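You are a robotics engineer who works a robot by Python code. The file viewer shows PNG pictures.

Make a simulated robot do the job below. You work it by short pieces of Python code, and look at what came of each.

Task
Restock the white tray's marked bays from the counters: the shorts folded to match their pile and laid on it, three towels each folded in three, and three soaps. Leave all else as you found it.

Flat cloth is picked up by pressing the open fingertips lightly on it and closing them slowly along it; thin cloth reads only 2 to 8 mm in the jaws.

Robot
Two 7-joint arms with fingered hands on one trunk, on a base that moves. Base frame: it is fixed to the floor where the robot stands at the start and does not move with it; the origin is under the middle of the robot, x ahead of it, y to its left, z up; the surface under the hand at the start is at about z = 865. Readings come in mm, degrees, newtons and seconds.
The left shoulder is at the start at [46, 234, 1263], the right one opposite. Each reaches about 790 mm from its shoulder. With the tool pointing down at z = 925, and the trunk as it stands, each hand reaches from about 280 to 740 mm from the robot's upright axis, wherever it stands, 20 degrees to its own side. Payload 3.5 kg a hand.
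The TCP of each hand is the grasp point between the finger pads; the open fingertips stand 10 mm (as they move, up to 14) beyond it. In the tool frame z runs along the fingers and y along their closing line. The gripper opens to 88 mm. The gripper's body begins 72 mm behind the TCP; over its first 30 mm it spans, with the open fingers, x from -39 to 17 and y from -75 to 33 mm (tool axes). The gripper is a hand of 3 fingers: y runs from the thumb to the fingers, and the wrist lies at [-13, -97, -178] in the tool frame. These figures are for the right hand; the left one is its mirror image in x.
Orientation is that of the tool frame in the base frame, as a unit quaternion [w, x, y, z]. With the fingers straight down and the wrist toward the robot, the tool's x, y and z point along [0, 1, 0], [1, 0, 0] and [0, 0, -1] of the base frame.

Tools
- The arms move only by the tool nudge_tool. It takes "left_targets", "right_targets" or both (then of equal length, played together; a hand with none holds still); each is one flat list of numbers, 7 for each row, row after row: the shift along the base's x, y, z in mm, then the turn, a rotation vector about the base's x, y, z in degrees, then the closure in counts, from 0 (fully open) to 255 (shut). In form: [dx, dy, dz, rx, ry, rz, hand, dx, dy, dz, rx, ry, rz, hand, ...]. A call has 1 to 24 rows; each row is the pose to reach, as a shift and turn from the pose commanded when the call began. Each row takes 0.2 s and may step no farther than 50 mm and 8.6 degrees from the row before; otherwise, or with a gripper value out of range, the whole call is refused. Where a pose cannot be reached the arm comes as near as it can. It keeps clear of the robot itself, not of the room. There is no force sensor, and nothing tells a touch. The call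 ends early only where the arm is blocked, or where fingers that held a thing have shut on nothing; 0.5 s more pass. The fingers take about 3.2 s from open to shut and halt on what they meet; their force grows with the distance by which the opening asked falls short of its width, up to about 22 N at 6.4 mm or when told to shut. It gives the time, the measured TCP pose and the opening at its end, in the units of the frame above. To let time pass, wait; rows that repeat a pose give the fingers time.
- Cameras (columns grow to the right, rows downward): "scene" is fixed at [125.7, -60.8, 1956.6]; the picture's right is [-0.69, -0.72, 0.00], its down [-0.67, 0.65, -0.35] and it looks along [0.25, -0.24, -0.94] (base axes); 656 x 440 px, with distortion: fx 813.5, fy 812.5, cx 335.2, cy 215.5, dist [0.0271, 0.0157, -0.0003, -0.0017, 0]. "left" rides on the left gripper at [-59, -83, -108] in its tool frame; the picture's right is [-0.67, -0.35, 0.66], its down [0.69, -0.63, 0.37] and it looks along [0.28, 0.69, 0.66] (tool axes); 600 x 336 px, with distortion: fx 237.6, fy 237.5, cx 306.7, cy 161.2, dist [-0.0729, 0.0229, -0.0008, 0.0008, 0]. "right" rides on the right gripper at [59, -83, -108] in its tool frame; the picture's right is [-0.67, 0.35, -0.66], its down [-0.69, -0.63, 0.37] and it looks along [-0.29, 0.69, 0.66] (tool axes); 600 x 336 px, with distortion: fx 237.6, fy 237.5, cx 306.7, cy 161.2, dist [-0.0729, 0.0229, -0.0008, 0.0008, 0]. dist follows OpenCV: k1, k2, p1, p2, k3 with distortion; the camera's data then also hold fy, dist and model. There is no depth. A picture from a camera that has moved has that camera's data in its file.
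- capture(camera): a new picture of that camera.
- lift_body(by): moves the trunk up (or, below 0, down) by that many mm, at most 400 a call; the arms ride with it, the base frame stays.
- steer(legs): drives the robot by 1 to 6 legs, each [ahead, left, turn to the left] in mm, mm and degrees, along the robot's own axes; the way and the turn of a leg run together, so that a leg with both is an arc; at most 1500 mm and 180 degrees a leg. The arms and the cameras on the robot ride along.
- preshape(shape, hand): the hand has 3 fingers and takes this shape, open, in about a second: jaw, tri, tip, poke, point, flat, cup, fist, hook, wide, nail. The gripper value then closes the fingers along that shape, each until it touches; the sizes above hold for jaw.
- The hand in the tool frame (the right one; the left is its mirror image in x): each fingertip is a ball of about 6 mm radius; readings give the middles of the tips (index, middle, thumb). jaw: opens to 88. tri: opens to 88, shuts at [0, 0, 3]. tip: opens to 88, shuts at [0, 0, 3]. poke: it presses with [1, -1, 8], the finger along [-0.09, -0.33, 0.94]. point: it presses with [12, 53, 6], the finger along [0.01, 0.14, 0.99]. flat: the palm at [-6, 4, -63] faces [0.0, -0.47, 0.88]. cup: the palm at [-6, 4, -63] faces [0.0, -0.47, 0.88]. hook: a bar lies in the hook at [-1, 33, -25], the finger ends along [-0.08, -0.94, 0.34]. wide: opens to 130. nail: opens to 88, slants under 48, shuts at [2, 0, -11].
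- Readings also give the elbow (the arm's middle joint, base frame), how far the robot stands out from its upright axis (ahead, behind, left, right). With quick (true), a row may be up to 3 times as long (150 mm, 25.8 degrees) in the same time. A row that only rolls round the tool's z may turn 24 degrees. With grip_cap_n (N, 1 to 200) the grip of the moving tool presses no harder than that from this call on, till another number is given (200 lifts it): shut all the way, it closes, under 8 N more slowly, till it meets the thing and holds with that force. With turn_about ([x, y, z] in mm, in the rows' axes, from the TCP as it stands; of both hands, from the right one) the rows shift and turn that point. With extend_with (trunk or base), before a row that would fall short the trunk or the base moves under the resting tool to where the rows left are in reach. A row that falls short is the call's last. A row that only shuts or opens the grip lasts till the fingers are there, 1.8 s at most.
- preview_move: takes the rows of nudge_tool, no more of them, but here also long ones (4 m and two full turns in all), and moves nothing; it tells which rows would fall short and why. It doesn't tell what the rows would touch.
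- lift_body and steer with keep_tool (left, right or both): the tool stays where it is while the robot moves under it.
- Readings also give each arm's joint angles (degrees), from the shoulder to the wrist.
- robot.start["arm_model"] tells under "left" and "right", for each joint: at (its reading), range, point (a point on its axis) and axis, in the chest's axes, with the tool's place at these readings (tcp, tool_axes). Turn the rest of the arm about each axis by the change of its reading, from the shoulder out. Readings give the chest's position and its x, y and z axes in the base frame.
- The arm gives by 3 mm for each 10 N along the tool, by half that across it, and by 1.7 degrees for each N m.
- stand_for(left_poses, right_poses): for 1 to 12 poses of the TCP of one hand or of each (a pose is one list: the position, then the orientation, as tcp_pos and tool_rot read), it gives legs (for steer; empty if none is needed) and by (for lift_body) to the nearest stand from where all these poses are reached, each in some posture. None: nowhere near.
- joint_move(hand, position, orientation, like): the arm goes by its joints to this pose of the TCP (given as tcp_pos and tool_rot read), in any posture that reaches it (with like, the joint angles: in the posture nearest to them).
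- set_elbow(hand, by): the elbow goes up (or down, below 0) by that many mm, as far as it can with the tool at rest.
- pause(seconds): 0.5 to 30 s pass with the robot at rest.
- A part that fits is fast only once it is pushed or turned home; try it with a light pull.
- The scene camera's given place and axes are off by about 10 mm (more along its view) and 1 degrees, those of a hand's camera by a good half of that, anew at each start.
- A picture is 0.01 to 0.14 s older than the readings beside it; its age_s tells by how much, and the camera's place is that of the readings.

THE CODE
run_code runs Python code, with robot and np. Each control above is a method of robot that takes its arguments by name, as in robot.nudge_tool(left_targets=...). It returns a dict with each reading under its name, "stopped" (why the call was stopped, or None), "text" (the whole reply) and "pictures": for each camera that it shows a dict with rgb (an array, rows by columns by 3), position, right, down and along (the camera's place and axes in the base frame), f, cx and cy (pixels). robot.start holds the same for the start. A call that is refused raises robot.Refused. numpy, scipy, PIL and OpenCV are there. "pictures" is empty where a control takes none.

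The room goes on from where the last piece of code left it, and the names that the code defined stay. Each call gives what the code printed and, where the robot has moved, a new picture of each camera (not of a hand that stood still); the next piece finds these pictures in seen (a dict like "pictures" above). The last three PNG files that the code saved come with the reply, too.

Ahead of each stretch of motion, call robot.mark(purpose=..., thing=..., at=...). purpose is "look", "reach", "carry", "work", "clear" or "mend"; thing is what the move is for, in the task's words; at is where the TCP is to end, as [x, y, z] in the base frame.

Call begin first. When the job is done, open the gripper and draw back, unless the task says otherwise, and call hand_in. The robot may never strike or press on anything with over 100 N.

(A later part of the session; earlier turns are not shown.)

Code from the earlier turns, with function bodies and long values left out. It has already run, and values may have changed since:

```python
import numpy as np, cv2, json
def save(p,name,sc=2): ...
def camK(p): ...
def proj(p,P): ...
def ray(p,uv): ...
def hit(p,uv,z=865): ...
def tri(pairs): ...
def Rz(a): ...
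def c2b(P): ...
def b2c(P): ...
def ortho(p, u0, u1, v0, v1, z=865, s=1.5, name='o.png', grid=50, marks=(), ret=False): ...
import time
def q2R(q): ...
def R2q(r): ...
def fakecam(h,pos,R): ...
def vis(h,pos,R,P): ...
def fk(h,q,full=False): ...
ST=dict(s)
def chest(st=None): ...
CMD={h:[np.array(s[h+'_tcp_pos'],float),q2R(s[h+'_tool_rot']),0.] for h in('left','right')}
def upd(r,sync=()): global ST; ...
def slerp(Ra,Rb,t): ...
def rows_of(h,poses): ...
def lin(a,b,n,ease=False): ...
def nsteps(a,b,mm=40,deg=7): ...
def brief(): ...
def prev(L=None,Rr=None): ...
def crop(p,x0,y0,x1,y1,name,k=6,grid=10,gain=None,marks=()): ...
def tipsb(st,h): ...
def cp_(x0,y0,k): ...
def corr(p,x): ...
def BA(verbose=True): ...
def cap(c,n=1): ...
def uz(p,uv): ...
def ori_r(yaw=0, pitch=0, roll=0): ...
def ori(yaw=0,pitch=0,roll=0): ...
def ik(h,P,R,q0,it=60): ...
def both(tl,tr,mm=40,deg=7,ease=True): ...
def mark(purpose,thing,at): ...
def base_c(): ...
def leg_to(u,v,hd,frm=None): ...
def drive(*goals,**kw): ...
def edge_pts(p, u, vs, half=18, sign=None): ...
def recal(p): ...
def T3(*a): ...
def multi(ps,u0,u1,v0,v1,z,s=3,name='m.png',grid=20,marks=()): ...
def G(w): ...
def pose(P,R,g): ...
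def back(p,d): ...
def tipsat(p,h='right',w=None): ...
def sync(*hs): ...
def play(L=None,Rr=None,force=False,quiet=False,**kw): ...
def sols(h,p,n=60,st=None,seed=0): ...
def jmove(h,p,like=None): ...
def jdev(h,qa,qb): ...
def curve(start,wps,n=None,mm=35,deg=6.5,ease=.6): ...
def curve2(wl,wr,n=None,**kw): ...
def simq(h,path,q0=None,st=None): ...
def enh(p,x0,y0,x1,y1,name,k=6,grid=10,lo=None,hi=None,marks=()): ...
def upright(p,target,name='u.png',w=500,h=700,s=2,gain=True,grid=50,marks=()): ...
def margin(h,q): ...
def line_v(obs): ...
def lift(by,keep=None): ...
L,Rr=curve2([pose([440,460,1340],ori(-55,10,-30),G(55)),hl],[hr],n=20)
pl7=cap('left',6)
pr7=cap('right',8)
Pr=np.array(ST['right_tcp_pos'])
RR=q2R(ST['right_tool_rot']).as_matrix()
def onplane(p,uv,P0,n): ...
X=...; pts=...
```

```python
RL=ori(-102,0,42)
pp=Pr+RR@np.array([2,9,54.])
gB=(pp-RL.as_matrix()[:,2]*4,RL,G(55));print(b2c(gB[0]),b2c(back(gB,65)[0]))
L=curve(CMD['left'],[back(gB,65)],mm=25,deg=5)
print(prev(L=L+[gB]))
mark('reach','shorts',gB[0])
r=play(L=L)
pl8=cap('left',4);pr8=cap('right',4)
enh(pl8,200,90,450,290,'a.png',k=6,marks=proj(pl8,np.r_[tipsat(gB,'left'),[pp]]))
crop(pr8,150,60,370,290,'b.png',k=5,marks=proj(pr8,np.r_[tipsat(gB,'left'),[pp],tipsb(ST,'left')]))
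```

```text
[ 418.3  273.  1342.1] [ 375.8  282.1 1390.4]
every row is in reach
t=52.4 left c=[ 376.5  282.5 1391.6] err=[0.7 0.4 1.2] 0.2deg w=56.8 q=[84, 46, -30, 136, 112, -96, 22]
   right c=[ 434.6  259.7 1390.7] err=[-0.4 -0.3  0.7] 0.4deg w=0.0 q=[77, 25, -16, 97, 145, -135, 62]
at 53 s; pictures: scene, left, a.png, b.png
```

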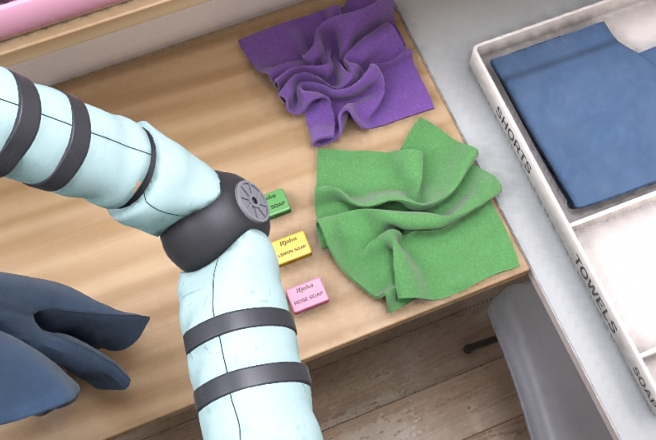

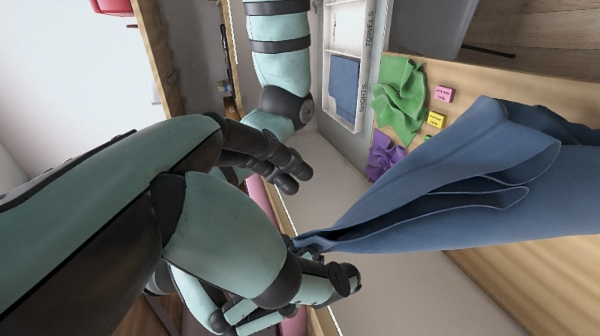

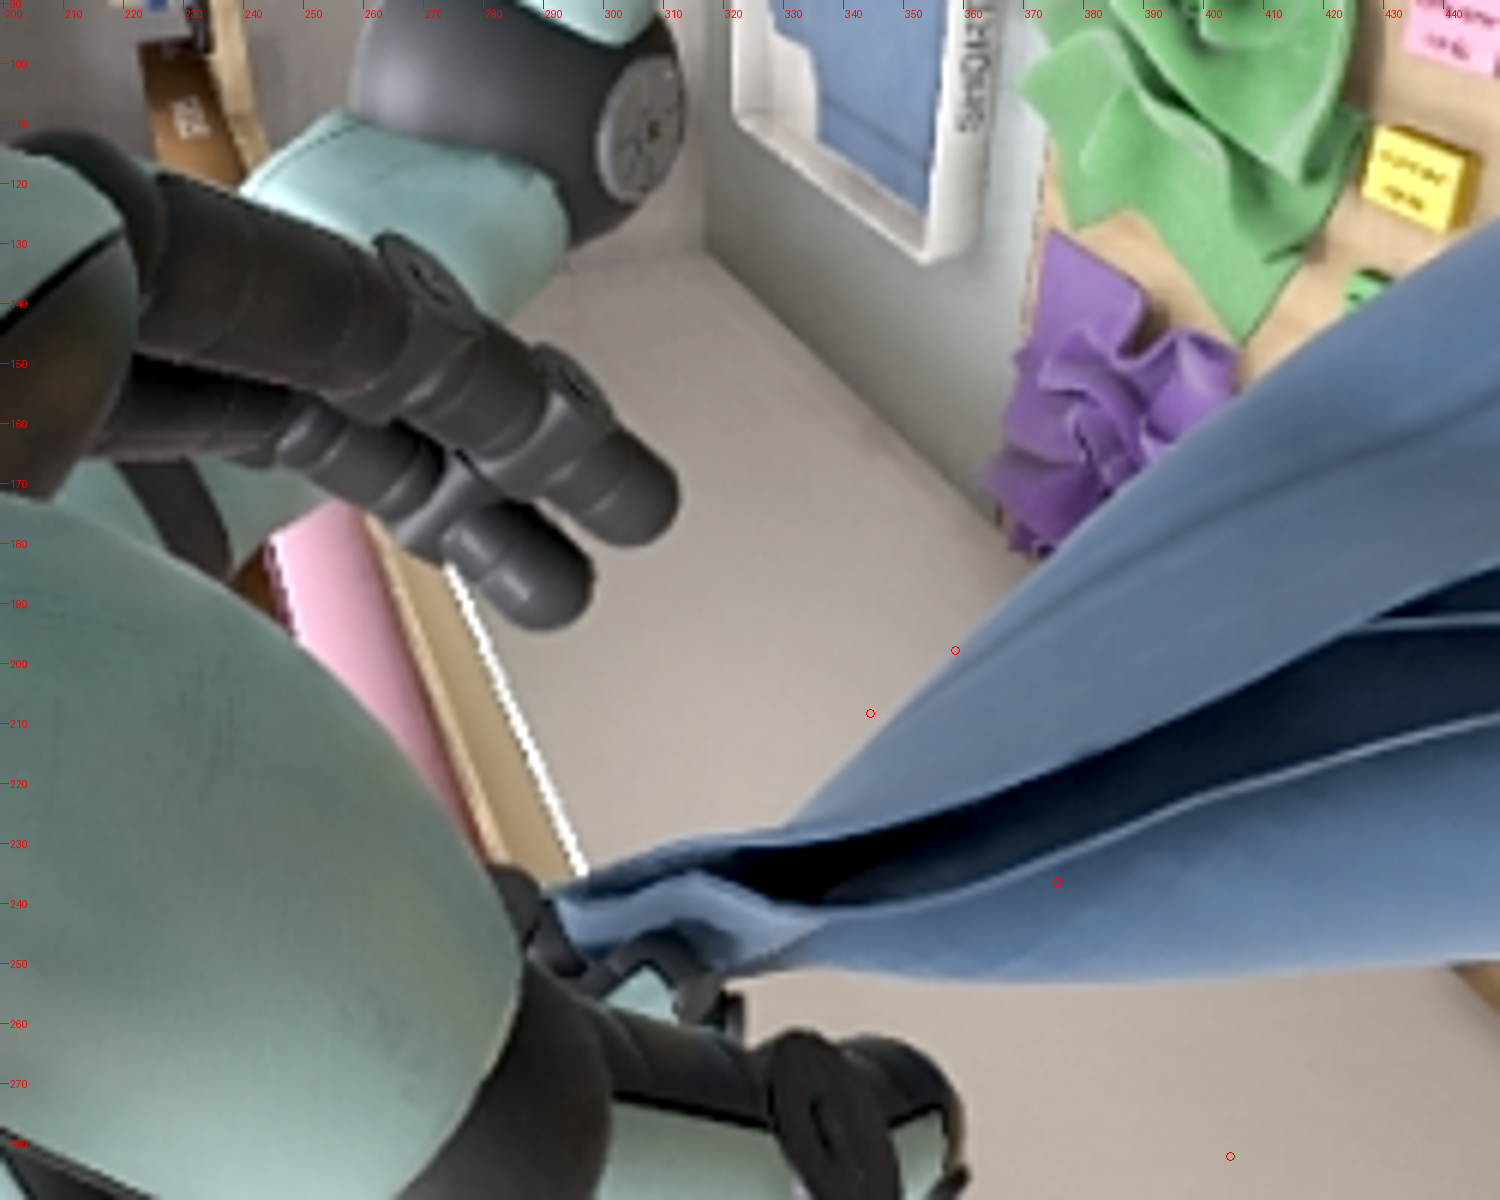

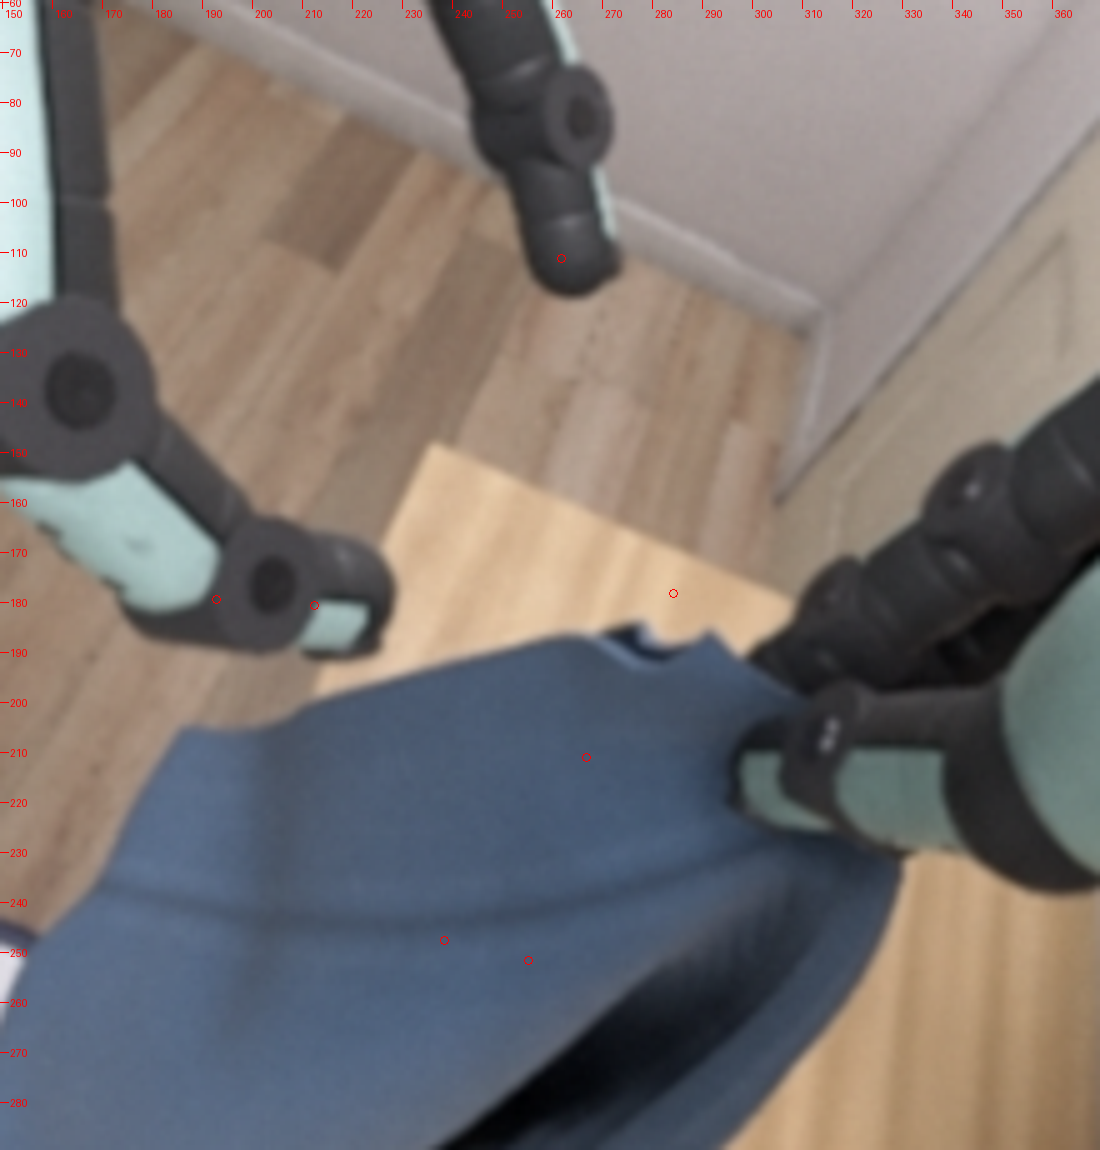

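```python
pl8=cap('left',10)
enh(pl8,370,90,580,260,'a.png',k=7,lo=8,hi=110)
for nm,a,b in [('corner1',(436,130),(560,141)),('loop2 a',(411,157),(528,190)),('loop2 b',(394,165),(505,208)),('band line at corner',(419,110),(509,117)),('apex',(261,121),(293,239))]:
    X,e=tri([(pl7,a),(pl8,b)]);print(nm,b2c(X),(X-Pr)@RR,np.round(e,1))
```

```text
corner1 [ 352.9  297.5 1215.7] [ 39.4  18.7 191.8] [0. 0.]
loop2 a [ 398.7  294.1 1209.8] [ -6.1  25.1 185.8] [0.6 0.6]
loop2 b [ 419.8  288.8 1217.4] [-25.1  24.5 172.8] [0.2 0.2]
band line at corner [ 350.7  257.  1208.7] [ 31.4 -21.3 196.9] [0.8 0.8]
apex [ 416.4  257.5 1397. ] [18.2 -6.5 -1.5] [1. 1.]
at 55 s; pictures: a.png
```

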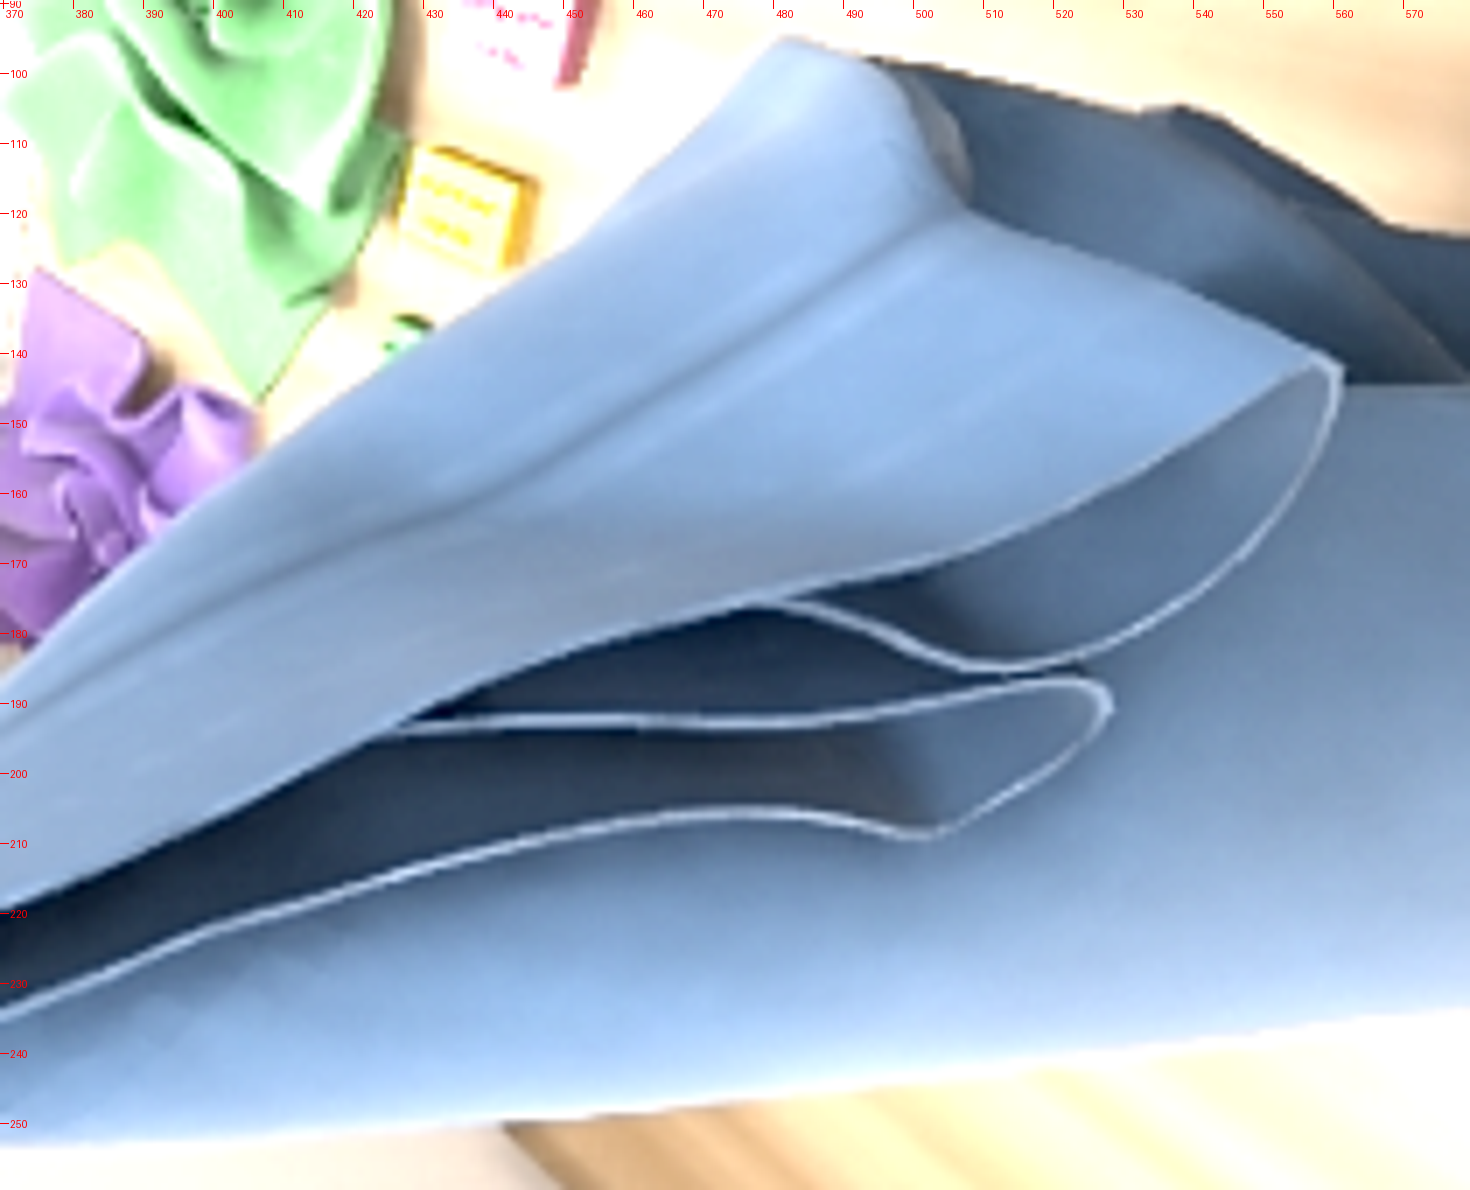

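```python
Pr=np.array(ST['right_tcp_pos']);RR=q2R(ST['right_tool_rot']).as_matrix()
pp=Pr+RR@np.array([-9,3,62.])
RL=ori(-104,0,42)
gB=(pp-RL.as_matrix()[:,2]*4,RL,G(66));print(b2c(gB[0]))
L=curve(CMD['left'],[back(gB,45),gB],n=6)
L+=[(gB[0],gB[1],g) for g in(160,255,255)]
mark('reach','shorts',gB[0])
r=play(L=L)
print(ST['left_fingertips'])
pl9=cap('left',4);pr9=cap('right',4)
enh(pl9,240,60,600,300,'a.png',k=4)
crop(pr9,130,100,370,320,'b.png',k=5)
```

```text
[ 425.4  265.1 1331.5]
t=59.5 left c=[ 425.8  265.5 1332.3] err=[0.4 0.4 0.8] 0.4deg w=0.0 q=[71, 40, -33, 132, 100, -94, 8]
   right c=[ 434.5  260.1 1390.4] err=[-0.5  0.1  0.4] 0.4deg w=0.0 q=[77, 25, -16, 97, 146, -135, 62]
[[-6.1, 3.6, 4.5], [11.0, 1.7, 3.9], [0.3, -9.7, 4.3]]
at 60 s; pictures: scene, left, a.png, b.png
```

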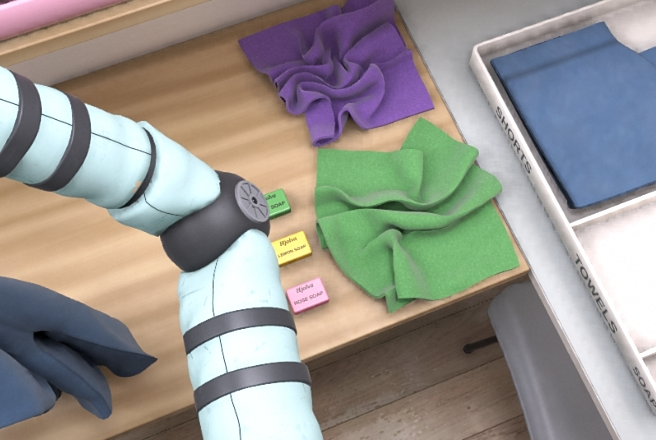

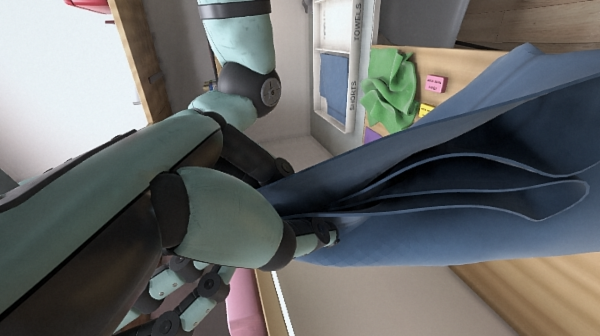

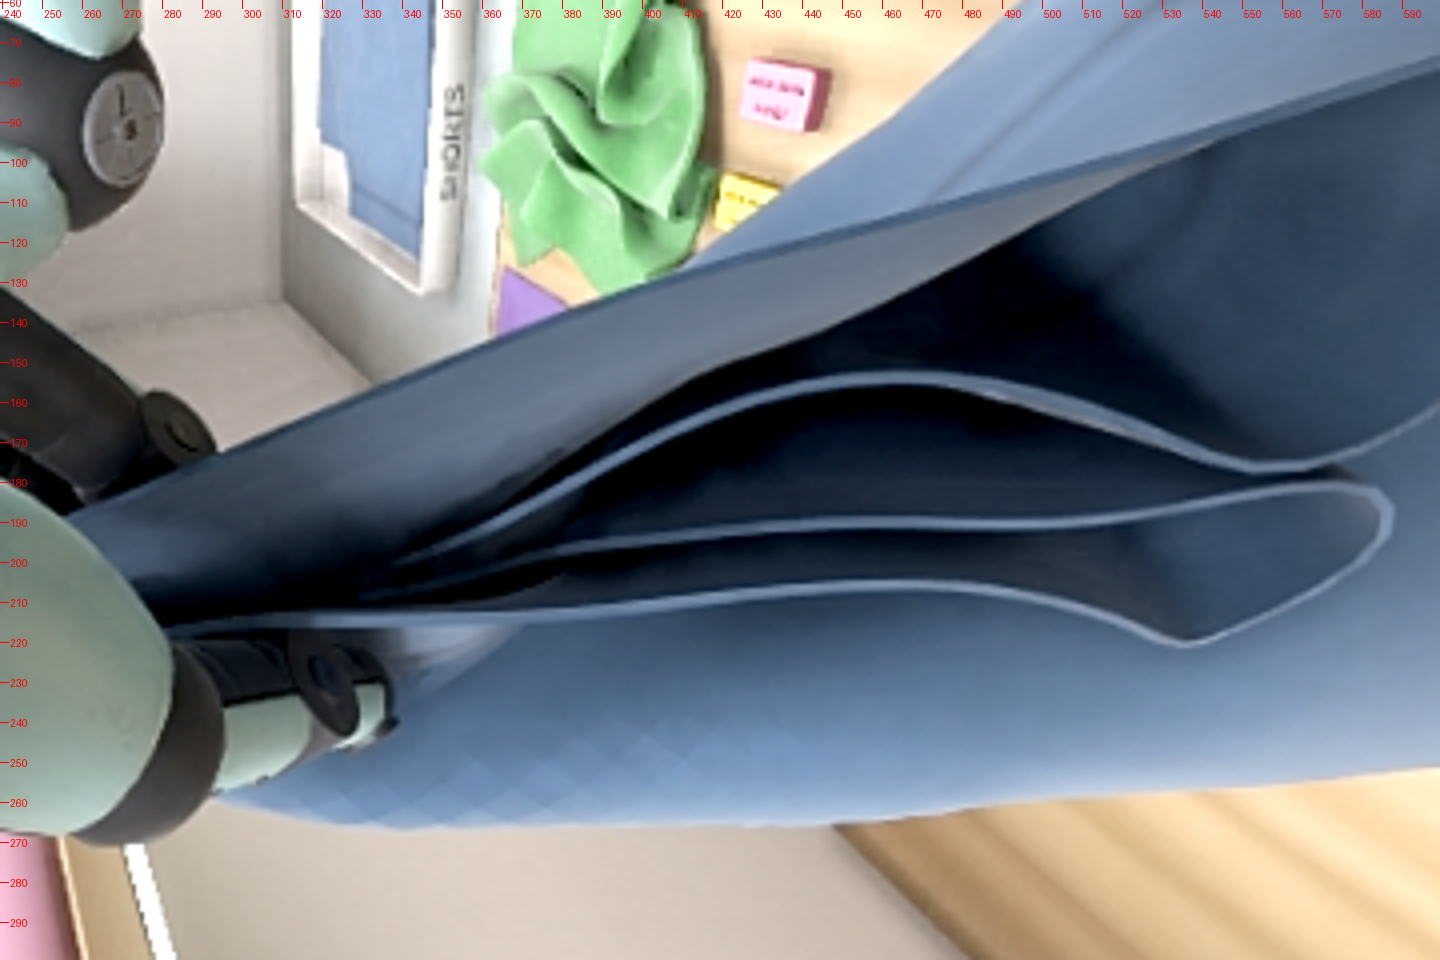

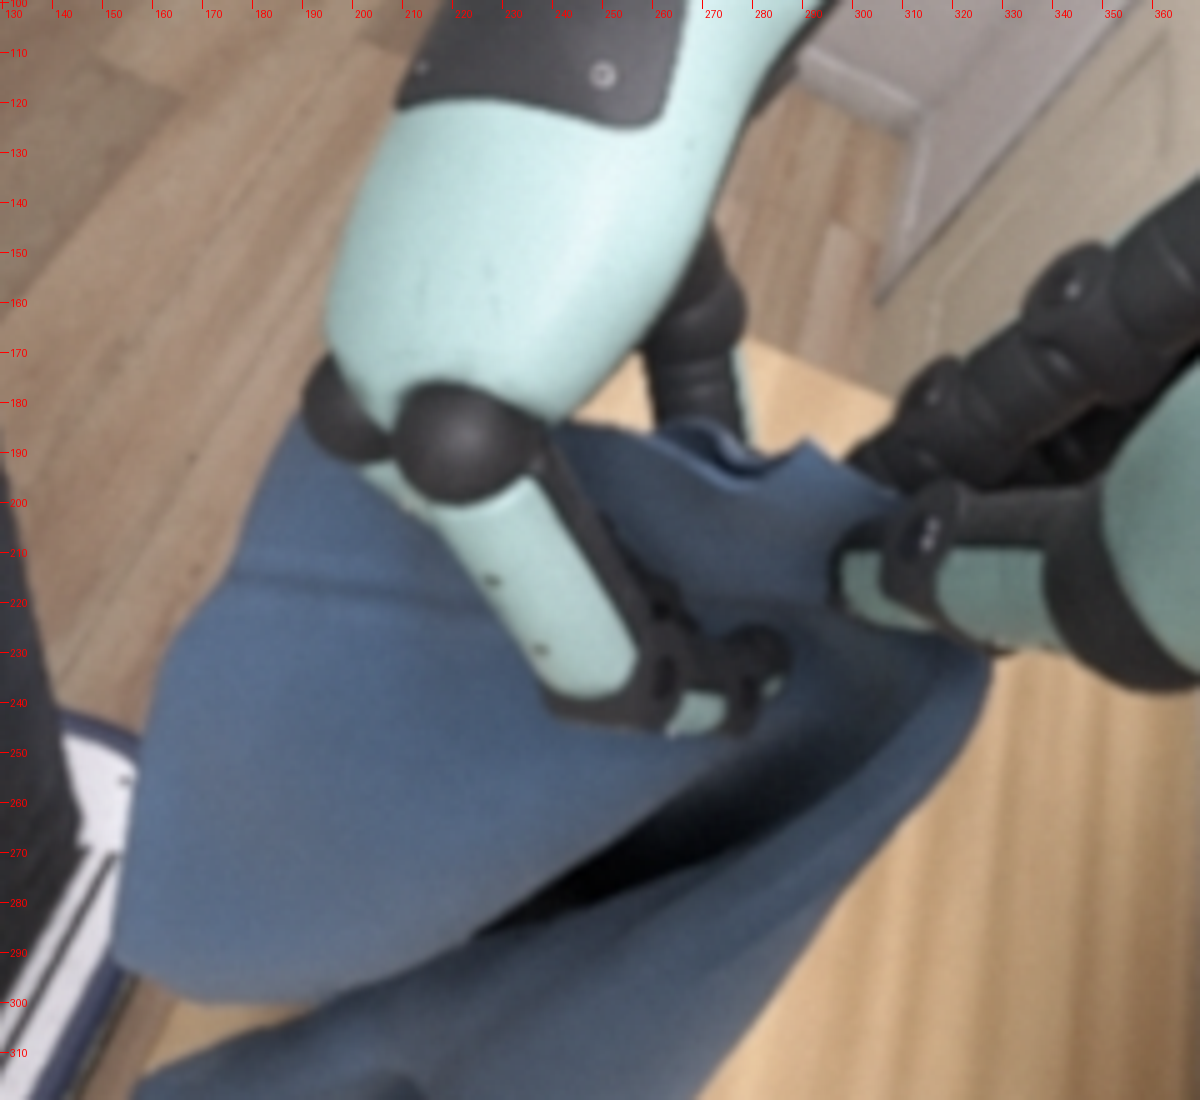

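```python
c0=CMD['right']
mark('clear','shorts',c2b([440,200,1440]))
up=back((c0[0],c0[1],G(45)),45)
play(Rr=[(c0[0],c0[1],G(45))]+lin((c0[0],c0[1],G(45)),up,2),quiet=True)
hl=pose([450,370,1400],ori(-10,0,15),255)
hr=pose([430,110,1310],ori(15,0,50),G(66))
L,Rr=curve2([pose([435,300,1350],ori(-95,0,38),255),hl],[pose([440,150,1430],ori(60,0,22),G(60)),hr],n=22)
print(prev(L,Rr),simq('left',L)[-1],simq('right',Rr)[-1])
print(np.round([np.linalg.norm(a[0]-b[0]) for a,b in zip(L,Rr)]))
mark('reach','shorts',hr[0])
r=play(L,Rr)
time.sleep(1)
pl10=cap('left',3);pr10=cap('right',3)
save(pl10,'a.png',2.5);save(pr10,'b.png',2.5)
```

```text
every row is in reach (array([ 116.,   57.,  -69.,  117.,  130., -121.,  111.]), 0, array([ 318.,  637., 1536.])) (array([  30.,   42.,   11.,  130.,  121., -108.,   92.]), 0, array([ 251., -158., 1176.]))
[103. 106. 118. 134. 152. 171. 185. 194. 204. 213. 221. 229. 236. 243.
 249. 255. 260. 264. 268. 271. 274. 276.]
t=67.0 left c=[ 450.8  370.2 1400.7] err=[0.8 0.2 0.7] 0.4deg w=0.0 q=[117, 58, -70, 118, 130, -120, 110]
   right c=[ 429.6  110.2 1310.7] err=[-0.4  0.2  0.7] 0.4deg w=62.8 q=[30, 42, 11, 131, 121, -109, 94]
at 68 s; pictures: scene, right, left, a.png, b.png
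```

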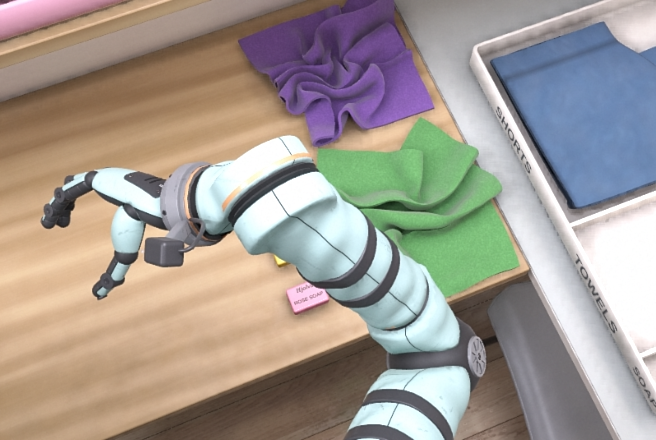

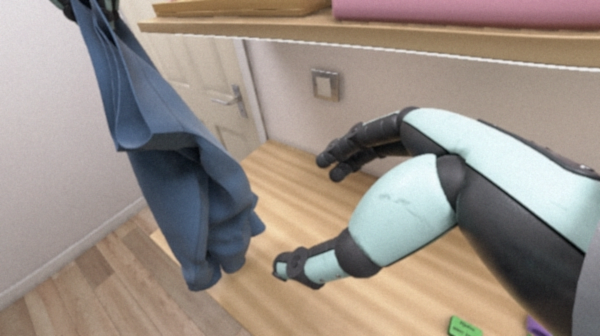

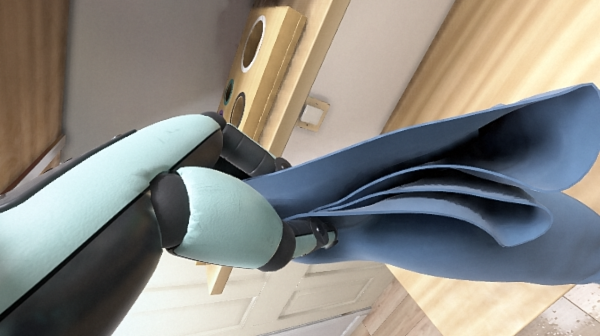

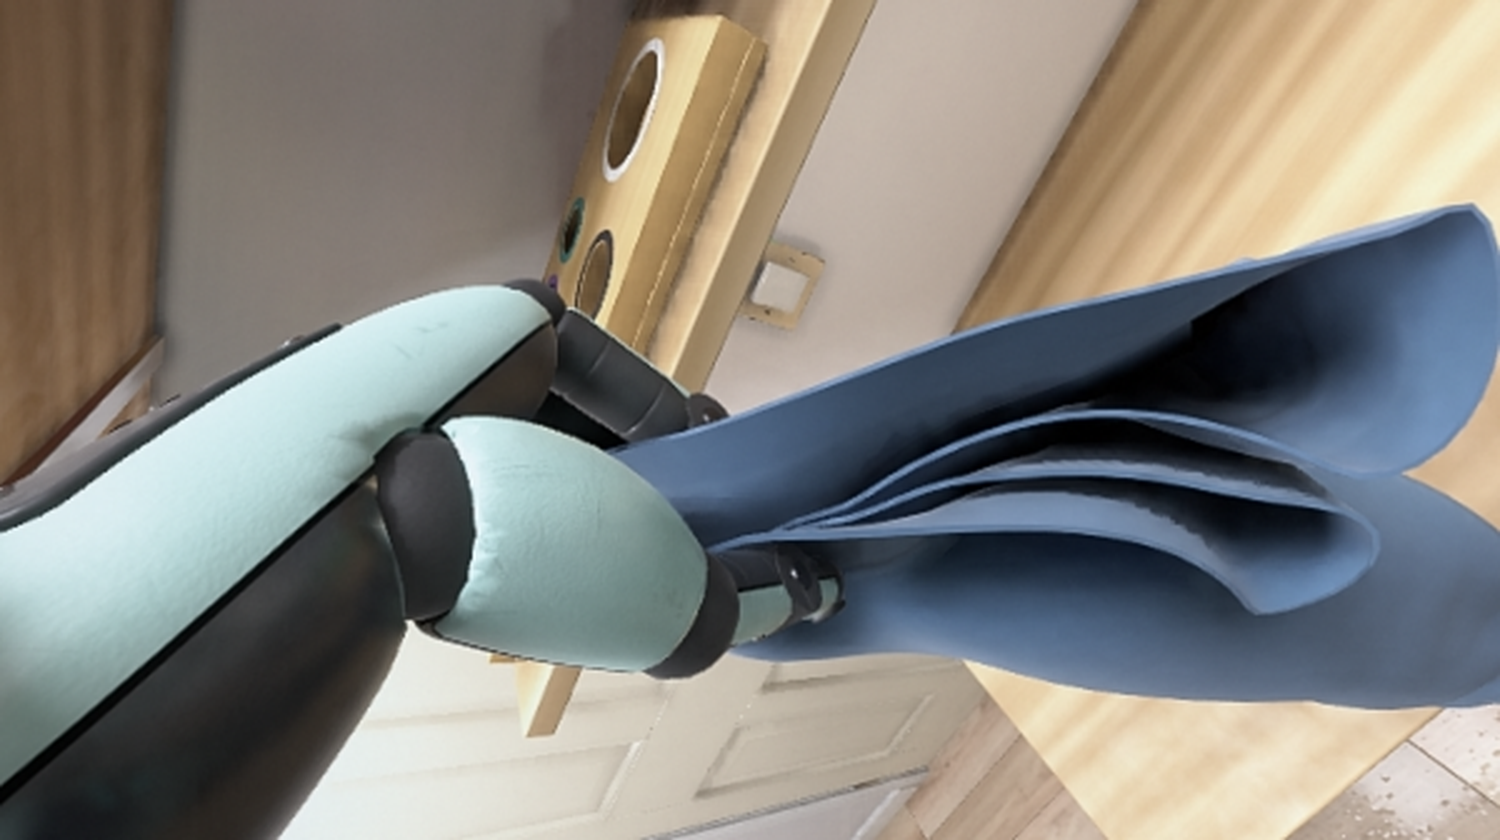

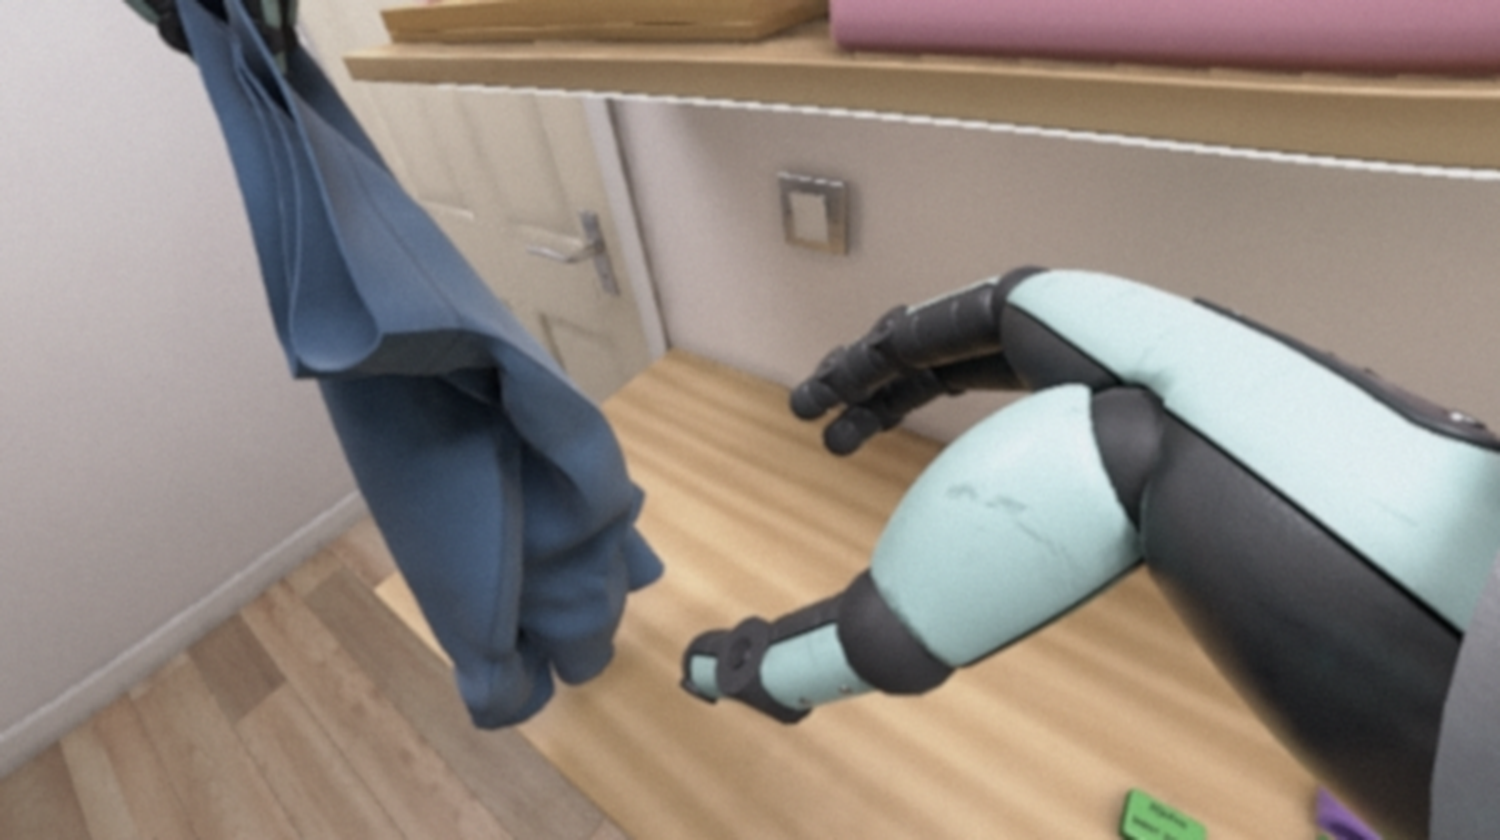

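```python
time.sleep(2)
pl10=cap('left',4);pr10=cap('right',8)
enh(pr10,50,0,280,300,'a.png',k=5)
enh(pl10,440,60,600,290,'b.png',k=5)
def epi(pa,uv,pb,zs):
    c,v=ray(pa,uv);return proj(pb,np.array([c+v[0]*t for t in zs]))
for uv in[(589,82),(555,189),(503,244),(551,218)]:
    print(uv,epi(pl10,uv,pr10,[150,175,200,225,250]).round().tolist())
```

```text
(589, 82) [[139.0, 117.0], [164.0, 139.0], [187.0, 159.0], [206.0, 176.0], [224.0, 191.0]]
(555, 189) [[109.0, 124.0], [130.0, 144.0], [147.0, 162.0], [162.0, 177.0], [175.0, 190.0]]
(503, 244) [[94.0, 113.0], [112.0, 131.0], [127.0, 147.0], [140.0, 160.0], [151.0, 171.0]]
(551, 218) [[98.0, 125.0], [117.0, 145.0], [134.0, 162.0], [148.0, 176.0], [160.0, 189.0]]
at 70 s; pictures: a.png, b.png
```

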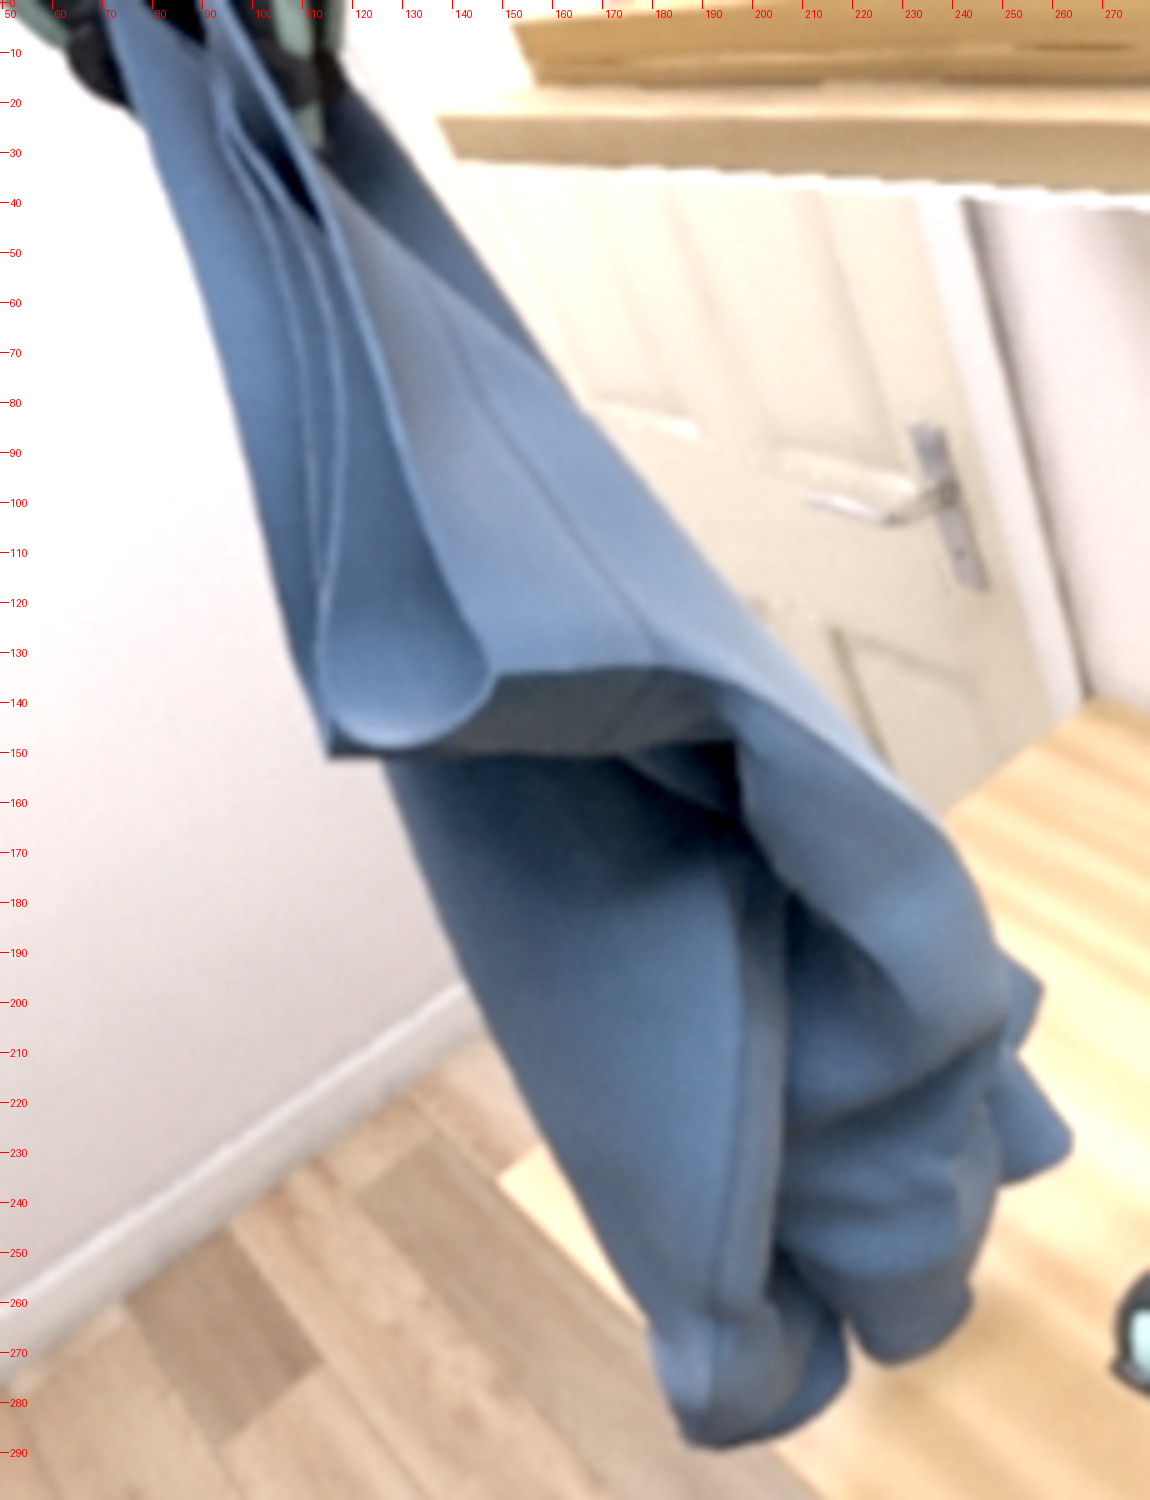

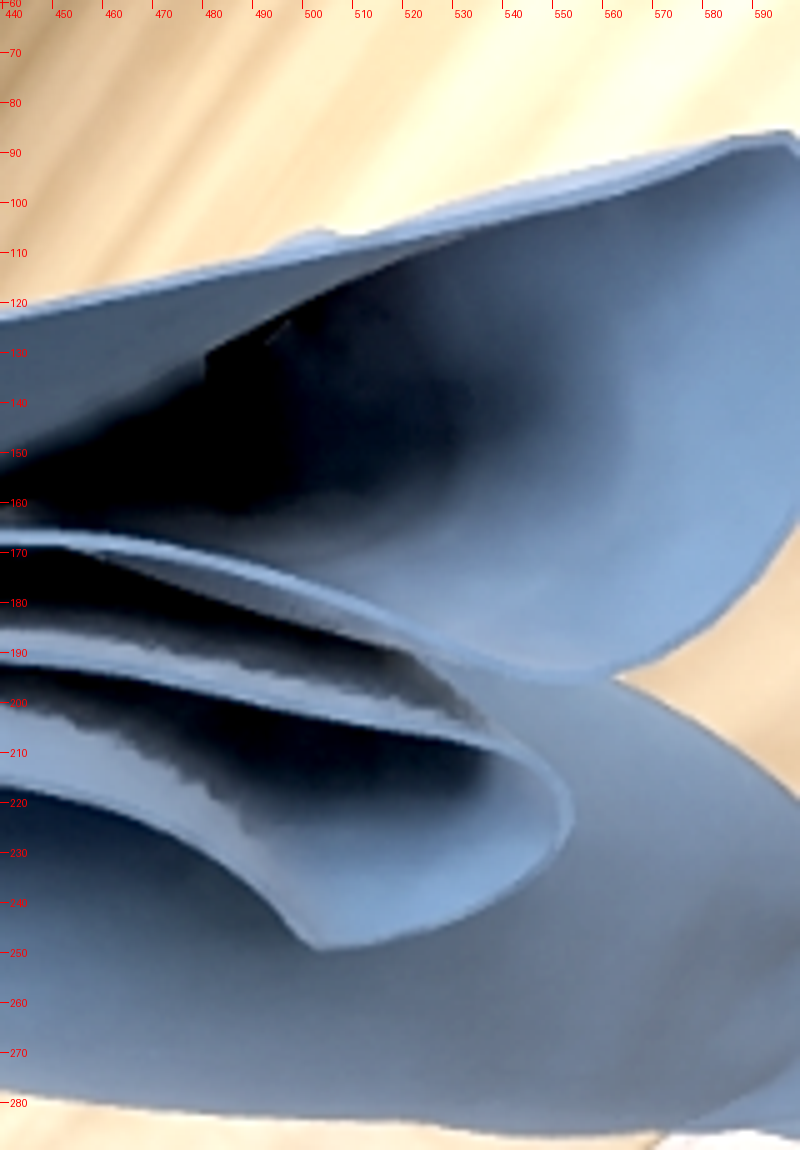

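```python
Pl=np.array(ST['left_tcp_pos']);RLm=q2R(ST['left_tool_rot']).as_matrix()
for nm,a,b in[('corner1',(597,87),(149,135)),('loop1 near',(545,195),(113,132)),('loop2 bottom',(553,222),(116,150))]:
    X,e=tri([(pl10,a),(pr10,b)]);print(nm,b2c(X),np.round(e,1),np.linalg.norm(X-Pl))
c,v=ray(pl10,(503,249));print('corner2 ray',[b2c(c+v[0]*t).round() for t in(175,190,205)])
c,v=ray(pr10,(181,133));X1=tri([(pl10,(597,87)),(pr10,(149,135))])[0]
print('band line at corner1',[(b2c(c+v[0]*t).round(),round(np.linalg.norm(c+v[0]*t-X1))) for t in range(280,381,15)])
print(b2c(pr10['position']))
```

```text
corner1 [ 409.4  256.2 1329. ] [1. 1.] 140.88457070283872
loop1 near [ 396.8  306.1 1324.8] [1.7 1.7] 113.03522986572301
loop2 bottom [ 390.6  316.4 1303.8] [1.2 1.2] 126.10163271477498
corner2 ray [array([ 398.,  342., 1313.]), array([ 400.,  345., 1298.]), array([ 402.,  348., 1284.])]
band line at corner1 [(array([ 444.,  289., 1298.]), 57), (array([ 449.,  302., 1292.]), 71), (array([ 453.,  314., 1285.]), 85), (array([ 458.,  327., 1278.]), 100), (array([ 462.,  339., 1272.]), 114), (array([ 467.,  352., 1265.]), 129), (array([ 471.,  365., 1258.]), 144)]
[ 360.2   53.  1423.7]
at 70 s; pictures: none, as the robot has not moved
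```

```python
def match_curve(pa,A,pb,B,n=8):
    A=np.array(A,float);B=np.array(B,float)
    def dens(C,m):
        d=np.r_[0,np.cumsum(np.linalg.norm(np.diff(C,axis=0),axis=1))];t=np.linspace(0,d[-1],m);return np.c_[np.interp(t,d,C[:,0]),np.interp(t,d,C[:,1])]
    Ad,Bd=dens(A,n),dens(B,300);ca,va=ray(pa,Ad);cb,vb=ray(pb,Bd);out=[]
    for v in va:
        nn=np.cross(v,cb-ca);nn/=np.linalg.norm(nn);k=np.argmin(np.abs(vb@nn))
        M=np.c_[v,-vb[k]];t=np.linalg.lstsq(M,cb-ca,rcond=None)[0];out.append(np.r_[ca+v*t[0],np.linalg.norm(M@t-(cb-ca))])
    return np.array(out)
enh(pl10,230,70,600,270,'a.png',k=4)
E1=match_curve(pr10,[(97,3),(112,35),(120,65),(130,95),(140,120),(149,135)],pl10,[(245,180),(300,162),(380,136),(440,123),(520,106),(597,87)])
E2=match_curve(pr10,[(95,25),(108,45),(116,70),(118,90),(114,130)],pl10,[(315,210),(350,192),(400,171),(440,167),(490,176),(545,195)])
E3=match_curve(pr10,[(71,0),(80,35),(92,70),(103,105),(115,150)],pl10,[(283,219),(330,216),(400,214),(440,217),(480,230),(503,249)])
for E_ in(E1,E2,E3): print(np.c_[b2c(E_[:,:3]),(E_[:,:3]-Pl)@RLm,E_[:,3]])
```

```text
[[ 444.7  328.5 1417.2  -36.5    1.1  -26.6    0. ]
 [ 439.8  316.2 1404.7  -52.2   -1.7  -17.9    0.1]
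 [ 435.   306.3 1392.   -65.7   -4.8   -8.3    0. ]
 [ 427.7  294.8 1379.4  -81.   -10.1    0.6    0.1]
 [ 421.3  284.  1367.   -95.6  -14.5    9.6    0. ]
 [ 415.5  273.3 1354.8 -109.8  -18.5   18.5    0. ]
 [ 410.5  263.1 1342.5 -123.4  -21.7   27.6    0.1]
 [ 408.4  256.3 1328.8 -133.8  -22.7   39.1    2. ]]
[[ 438.4  342.7 1401.9  -27.9   -7.6   -8.6    0. ]
 [ 436.5  333.5 1391.9  -39.5   -7.9   -1.4    0. ]
 [ 432.8  323.9 1381.6  -51.9   -9.9    6.     0.1]
 [ 428.2  317.4 1370.6  -61.6  -13.4   14.9    0. ]
 [ 422.1  313.6 1359.1  -69.2  -18.8   24.7    0. ]
 [ 414.1  309.7 1348.2  -77.   -26.    33.9    0.1]
 [ 405.5  307.7 1337.1  -83.1  -34.2   43.8    0.1]
 [ 396.8  306.1 1325.8  -89.   -42.6   53.9    1.6]]
[[ 436.2  357.7 1421.1   -9.   -12.2  -23.5    0. ]
 [ 428.5  348.9 1406.5  -22.4  -18.3  -11.9    0. ]
 [ 421.7  341.6 1391.4  -34.4  -23.8    0.5    0.1]
 [ 416.3  336.9 1375.4  -43.8  -28.4   14.5    0.1]
 [ 410.9  335.3 1357.9  -50.6  -33.5   30.8    0.1]
 [ 405.3  335.6 1338.6  -56.1  -39.1   49.3    0.2]
 [ 399.1  341.1 1315.8  -57.7  -46.2   72.4    0.1]
 [ 392.   346.9 1290.4  -59.8  -54.2   98.2    9. ]]
at 70 s; pictures: a.png
```

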